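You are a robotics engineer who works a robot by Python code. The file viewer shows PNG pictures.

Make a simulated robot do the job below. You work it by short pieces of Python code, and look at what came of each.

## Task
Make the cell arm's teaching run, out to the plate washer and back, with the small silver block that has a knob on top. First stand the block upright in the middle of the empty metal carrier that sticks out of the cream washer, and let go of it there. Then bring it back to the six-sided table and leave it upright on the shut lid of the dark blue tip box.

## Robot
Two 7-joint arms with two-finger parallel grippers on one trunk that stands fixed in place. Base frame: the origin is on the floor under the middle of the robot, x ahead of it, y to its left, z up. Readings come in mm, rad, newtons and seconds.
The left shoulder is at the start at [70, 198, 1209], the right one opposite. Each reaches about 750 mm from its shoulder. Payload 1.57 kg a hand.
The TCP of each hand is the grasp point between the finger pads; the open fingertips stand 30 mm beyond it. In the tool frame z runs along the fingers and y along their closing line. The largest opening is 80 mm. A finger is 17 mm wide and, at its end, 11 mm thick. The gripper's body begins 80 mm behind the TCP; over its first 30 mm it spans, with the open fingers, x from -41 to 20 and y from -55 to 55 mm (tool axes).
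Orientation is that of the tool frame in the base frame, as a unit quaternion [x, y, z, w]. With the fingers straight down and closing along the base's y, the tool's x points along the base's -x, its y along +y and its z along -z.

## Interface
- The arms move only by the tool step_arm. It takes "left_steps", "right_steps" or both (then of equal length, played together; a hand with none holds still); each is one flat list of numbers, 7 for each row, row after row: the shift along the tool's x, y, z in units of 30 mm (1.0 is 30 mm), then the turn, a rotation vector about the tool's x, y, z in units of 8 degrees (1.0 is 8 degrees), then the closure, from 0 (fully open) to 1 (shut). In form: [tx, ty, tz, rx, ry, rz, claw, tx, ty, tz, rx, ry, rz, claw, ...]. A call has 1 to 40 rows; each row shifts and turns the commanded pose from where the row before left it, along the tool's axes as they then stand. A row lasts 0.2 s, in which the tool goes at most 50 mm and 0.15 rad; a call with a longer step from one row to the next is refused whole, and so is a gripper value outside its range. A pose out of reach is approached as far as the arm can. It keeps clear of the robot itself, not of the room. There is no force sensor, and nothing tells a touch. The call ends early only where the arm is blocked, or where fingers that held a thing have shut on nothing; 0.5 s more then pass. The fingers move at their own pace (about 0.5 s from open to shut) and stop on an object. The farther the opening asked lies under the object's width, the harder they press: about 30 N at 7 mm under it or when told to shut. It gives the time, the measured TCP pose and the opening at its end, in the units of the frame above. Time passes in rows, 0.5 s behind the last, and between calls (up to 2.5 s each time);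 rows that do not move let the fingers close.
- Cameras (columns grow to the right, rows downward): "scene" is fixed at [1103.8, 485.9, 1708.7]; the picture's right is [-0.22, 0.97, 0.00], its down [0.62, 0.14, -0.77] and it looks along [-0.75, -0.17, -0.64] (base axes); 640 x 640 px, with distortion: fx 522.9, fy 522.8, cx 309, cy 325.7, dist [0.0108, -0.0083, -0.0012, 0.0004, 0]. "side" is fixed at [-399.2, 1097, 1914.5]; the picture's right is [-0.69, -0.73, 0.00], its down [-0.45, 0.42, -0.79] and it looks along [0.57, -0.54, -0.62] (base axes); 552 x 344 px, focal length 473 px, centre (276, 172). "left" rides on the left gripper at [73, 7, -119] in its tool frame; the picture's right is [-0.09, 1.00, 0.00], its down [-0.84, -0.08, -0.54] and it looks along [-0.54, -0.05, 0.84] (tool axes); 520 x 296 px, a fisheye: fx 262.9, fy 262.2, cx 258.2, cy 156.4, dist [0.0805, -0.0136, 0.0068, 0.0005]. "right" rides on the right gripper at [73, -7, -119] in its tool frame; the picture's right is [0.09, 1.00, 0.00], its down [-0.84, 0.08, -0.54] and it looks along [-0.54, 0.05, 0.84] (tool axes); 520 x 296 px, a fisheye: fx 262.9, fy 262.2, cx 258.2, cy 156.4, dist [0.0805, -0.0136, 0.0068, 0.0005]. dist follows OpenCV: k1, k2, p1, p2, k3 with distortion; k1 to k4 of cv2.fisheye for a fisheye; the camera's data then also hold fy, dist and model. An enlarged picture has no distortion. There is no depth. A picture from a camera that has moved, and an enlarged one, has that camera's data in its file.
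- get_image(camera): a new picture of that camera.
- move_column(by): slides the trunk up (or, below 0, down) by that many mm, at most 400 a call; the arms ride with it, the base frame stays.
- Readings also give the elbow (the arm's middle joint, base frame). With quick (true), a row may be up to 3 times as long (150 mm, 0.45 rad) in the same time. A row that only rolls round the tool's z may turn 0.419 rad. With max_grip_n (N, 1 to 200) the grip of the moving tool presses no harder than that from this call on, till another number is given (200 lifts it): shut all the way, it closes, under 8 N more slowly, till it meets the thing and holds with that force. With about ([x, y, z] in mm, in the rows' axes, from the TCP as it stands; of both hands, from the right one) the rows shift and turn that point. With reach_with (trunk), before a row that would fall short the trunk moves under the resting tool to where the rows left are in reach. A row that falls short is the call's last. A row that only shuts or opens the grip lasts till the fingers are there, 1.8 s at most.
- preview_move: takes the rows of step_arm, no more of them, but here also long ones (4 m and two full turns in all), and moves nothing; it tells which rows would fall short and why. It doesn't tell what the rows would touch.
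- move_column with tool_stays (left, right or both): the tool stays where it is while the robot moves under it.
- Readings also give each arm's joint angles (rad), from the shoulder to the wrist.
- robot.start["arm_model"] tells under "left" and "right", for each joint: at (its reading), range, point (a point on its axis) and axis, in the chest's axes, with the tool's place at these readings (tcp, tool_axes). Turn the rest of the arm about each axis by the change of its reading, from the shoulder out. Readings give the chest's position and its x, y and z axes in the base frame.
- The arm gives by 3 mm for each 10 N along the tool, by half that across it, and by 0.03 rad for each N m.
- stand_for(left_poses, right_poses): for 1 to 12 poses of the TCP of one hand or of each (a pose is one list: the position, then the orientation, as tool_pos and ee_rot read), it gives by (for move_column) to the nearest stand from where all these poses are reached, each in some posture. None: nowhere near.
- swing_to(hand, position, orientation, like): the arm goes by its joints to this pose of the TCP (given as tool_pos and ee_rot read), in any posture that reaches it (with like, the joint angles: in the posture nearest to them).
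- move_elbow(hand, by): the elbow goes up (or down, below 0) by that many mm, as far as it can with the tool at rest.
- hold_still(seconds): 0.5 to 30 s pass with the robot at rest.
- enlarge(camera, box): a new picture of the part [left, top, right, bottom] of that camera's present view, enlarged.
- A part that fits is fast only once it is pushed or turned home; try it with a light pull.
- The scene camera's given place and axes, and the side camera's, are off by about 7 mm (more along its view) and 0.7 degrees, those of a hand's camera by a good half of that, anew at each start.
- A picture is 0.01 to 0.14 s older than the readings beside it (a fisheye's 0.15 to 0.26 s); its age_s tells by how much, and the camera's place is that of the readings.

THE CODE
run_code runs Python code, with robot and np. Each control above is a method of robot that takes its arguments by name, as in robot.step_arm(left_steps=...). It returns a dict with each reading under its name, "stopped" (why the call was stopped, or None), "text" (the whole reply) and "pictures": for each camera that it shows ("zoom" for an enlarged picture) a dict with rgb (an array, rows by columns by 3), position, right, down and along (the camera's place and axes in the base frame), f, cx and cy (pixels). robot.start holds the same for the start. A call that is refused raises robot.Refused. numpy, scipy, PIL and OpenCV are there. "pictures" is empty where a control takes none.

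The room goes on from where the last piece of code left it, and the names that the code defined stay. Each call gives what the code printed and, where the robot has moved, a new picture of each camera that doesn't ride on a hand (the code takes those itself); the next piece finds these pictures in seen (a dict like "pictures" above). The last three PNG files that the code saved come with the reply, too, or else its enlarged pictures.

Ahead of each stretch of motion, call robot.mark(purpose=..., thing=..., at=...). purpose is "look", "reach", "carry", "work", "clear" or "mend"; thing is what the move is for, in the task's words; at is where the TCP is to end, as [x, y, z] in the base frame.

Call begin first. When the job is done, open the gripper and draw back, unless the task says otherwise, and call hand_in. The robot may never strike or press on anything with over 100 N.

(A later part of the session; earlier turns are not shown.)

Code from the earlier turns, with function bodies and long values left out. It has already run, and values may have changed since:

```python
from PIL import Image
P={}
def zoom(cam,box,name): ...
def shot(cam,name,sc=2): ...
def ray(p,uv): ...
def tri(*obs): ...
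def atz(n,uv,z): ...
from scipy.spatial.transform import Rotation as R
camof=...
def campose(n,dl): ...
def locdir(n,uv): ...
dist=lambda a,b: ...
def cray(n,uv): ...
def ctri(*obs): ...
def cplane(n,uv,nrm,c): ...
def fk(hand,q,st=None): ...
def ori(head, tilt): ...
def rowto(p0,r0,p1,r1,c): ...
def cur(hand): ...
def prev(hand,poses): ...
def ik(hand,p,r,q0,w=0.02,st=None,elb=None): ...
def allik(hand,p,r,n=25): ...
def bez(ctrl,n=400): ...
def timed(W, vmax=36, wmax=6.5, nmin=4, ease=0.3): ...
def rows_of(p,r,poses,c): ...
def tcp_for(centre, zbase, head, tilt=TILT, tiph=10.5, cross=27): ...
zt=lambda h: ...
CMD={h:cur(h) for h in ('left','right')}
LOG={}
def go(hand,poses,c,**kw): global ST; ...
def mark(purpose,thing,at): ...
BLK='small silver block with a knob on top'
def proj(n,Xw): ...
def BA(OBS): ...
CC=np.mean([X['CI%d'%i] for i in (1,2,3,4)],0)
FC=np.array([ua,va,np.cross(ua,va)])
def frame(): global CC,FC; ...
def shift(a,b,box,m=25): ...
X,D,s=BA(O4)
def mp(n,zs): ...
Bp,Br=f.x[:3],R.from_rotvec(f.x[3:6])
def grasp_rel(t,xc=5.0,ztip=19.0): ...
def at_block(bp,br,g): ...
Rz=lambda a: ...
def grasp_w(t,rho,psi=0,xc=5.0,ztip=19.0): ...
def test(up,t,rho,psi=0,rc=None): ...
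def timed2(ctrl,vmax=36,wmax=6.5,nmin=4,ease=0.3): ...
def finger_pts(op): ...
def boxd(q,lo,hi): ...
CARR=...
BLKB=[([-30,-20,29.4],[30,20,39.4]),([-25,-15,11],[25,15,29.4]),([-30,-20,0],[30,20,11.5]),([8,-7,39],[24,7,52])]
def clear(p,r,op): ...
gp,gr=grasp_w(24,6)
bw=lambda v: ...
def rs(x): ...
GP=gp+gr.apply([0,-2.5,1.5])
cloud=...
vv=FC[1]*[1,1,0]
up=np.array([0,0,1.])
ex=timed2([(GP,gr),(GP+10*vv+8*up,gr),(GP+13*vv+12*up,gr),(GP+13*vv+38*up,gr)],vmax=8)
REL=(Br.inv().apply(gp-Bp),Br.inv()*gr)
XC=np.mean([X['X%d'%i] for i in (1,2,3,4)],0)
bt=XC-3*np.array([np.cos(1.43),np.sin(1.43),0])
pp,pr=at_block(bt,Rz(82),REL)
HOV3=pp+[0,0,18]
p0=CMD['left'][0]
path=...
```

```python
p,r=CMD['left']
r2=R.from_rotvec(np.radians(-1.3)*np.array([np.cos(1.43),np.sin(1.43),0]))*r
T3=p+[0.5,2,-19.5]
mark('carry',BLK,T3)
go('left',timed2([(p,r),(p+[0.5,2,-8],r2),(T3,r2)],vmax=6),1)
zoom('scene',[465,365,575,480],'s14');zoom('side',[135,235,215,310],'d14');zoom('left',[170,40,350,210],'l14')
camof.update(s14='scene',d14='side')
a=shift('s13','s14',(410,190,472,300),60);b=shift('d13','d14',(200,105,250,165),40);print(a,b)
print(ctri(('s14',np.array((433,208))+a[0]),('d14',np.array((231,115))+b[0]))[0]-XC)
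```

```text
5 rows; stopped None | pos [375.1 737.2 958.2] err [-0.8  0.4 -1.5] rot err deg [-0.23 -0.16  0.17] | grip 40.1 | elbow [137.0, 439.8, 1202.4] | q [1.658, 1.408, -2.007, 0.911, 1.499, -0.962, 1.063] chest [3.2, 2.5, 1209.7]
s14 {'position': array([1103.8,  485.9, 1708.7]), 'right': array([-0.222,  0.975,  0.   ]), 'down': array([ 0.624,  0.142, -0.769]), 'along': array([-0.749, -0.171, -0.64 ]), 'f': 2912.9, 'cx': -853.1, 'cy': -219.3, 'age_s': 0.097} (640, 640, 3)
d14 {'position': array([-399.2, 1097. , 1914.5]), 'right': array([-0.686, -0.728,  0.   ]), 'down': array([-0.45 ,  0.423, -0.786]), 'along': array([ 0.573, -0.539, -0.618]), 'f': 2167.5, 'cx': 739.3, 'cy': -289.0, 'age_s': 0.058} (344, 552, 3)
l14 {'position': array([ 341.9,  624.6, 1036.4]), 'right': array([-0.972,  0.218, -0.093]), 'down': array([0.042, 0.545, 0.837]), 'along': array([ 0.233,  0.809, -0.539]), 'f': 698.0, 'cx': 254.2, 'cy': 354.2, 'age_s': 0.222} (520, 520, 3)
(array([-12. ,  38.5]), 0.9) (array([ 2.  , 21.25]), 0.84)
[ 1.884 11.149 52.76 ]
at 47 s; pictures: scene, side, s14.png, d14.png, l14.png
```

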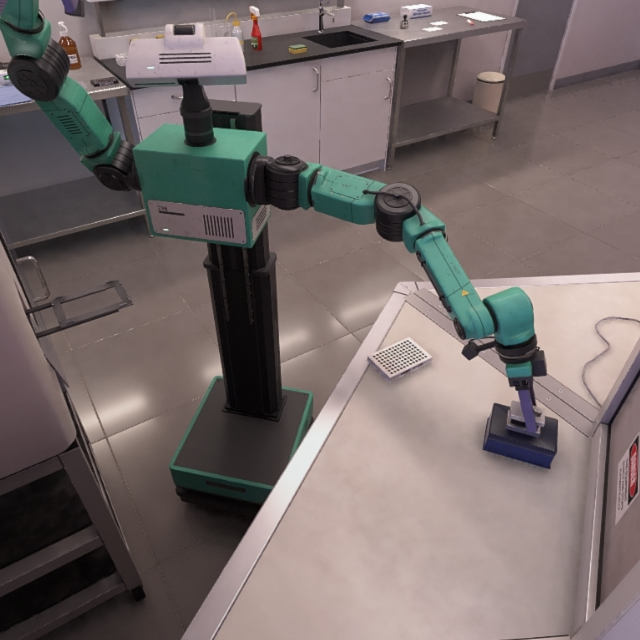

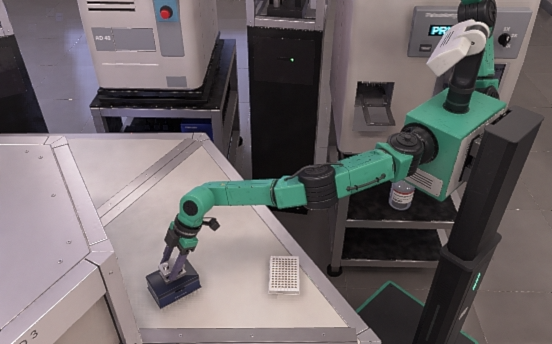

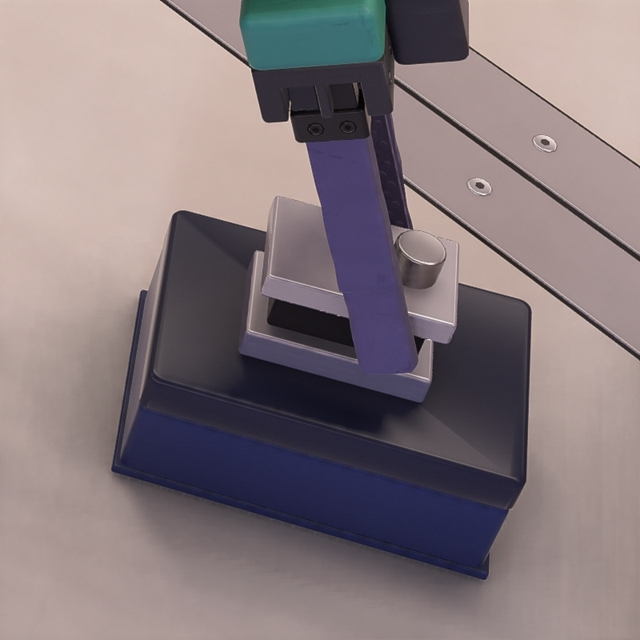

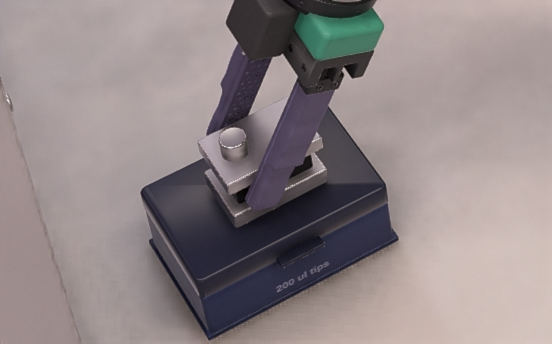

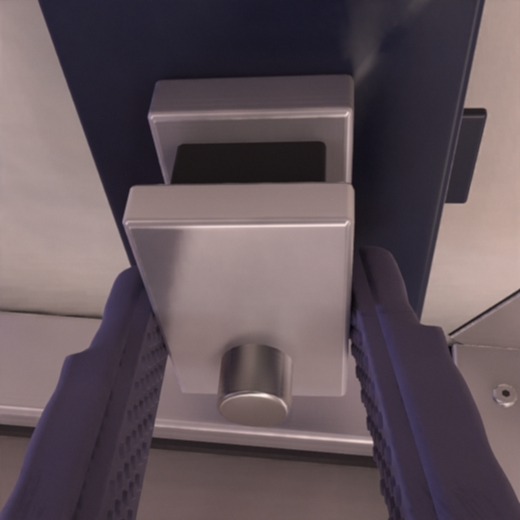

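```python
p,r=CMD['left'];z=r.apply([0,0,1])
END=p-110*z+[0,0,25]
mark('clear',BLK,END)
ps=timed2([(p,r),(p-60*z,r),(END,r)],vmax=26)
go('left',[(p,r)]*2+ps,[0.42,0.2]+[0]*len(ps))
zoom('scene',[465,365,575,480],'s15');zoom('side',[135,235,215,310],'d15');zoom('scene',[45,262,140,345],'s15c')
print('box',shift('s7a','s15',(105,380,300,520)),'carrier',shift('s4a','s15c',(480,260,600,345)),'block',shift('s14','s15',(240,195,310,365)))
```

```text
10 rows; stopped None | pos [ 357.7  693.2 1083.6] err [ 0.7 -1.1 -0.8] rot err deg [-0.3   0.08  0.21] | grip 80.0 | elbow [78.0, 449.8, 1207.2] | q [1.899, 1.651, -1.703, 1.351, 1.18, -1.463, 1.147] chest [3.2, 2.4, 1209.7]
s15 {'position': array([1103.8,  485.9, 1708.7]), 'right': array([-0.222,  0.975,  0.   ]), 'down': array([ 0.624,  0.142, -0.769]), 'along': array([-0.749, -0.171, -0.64 ]), 'f': 2912.9, 'cx': -853.1, 'cy': -219.3, 'age_s': 0.071} (640, 640, 3)
d15 {'position': array([-399.2, 1097. , 1914.5]), 'right': array([-0.686, -0.728,  0.   ]), 'down': array([-0.45 ,  0.423, -0.786]), 'along': array([ 0.573, -0.539, -0.618]), 'f': 2167.5, 'cx': 739.3, 'cy': -289.0, 'age_s': 0.099} (344, 552, 3)
s15c {'position': array([1103.8,  485.9, 1708.7]), 'right': array([-0.222,  0.975,  0.   ]), 'down': array([ 0.624,  0.142, -0.769]), 'along': array([-0.749, -0.171, -0.64 ]), 'f': 3530.3, 'cx': 1779.7, 'cy': 468.8, 'age_s': 0.071} (640, 640, 3)
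box (array([0., 0.]), 0.95) carrier (array([0., 0.]), 0.97) block (array([-0.25,  0.75]), 0.91)
at 49 s; pictures: scene, side, s15.png, d15.png, s15c.png
```

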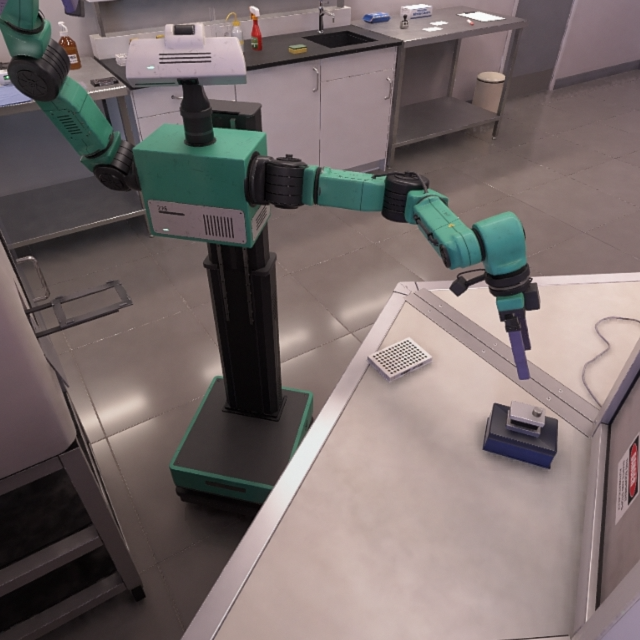

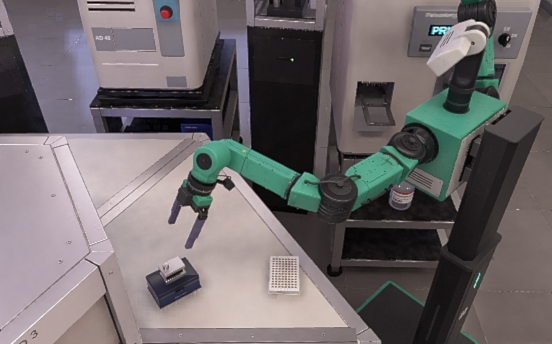

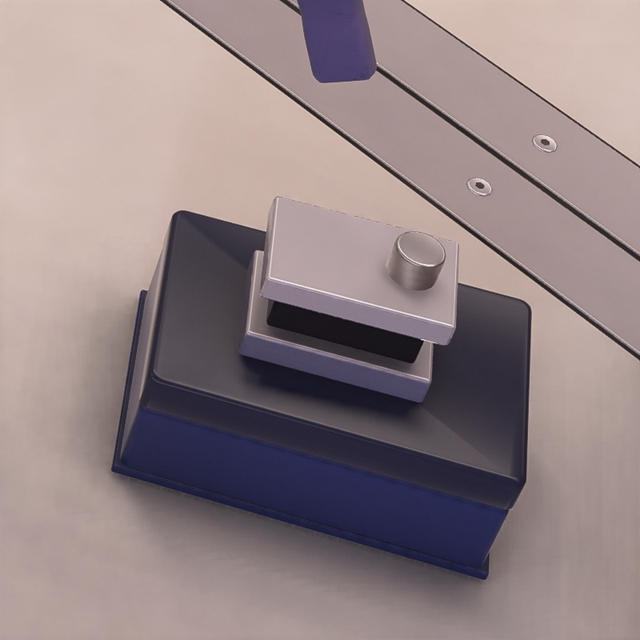

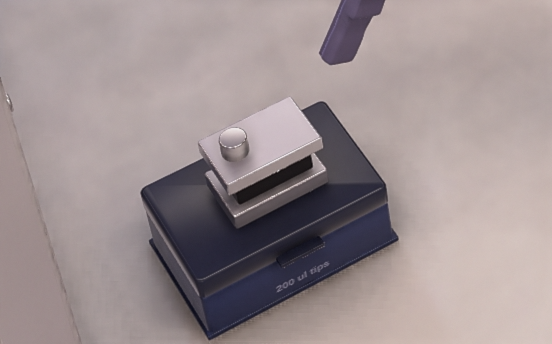

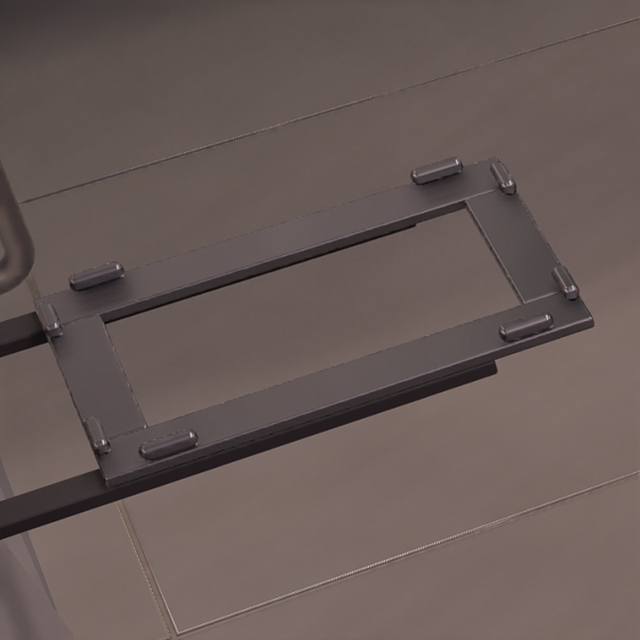

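Request:
hand_in()

```text
Handed in.
```

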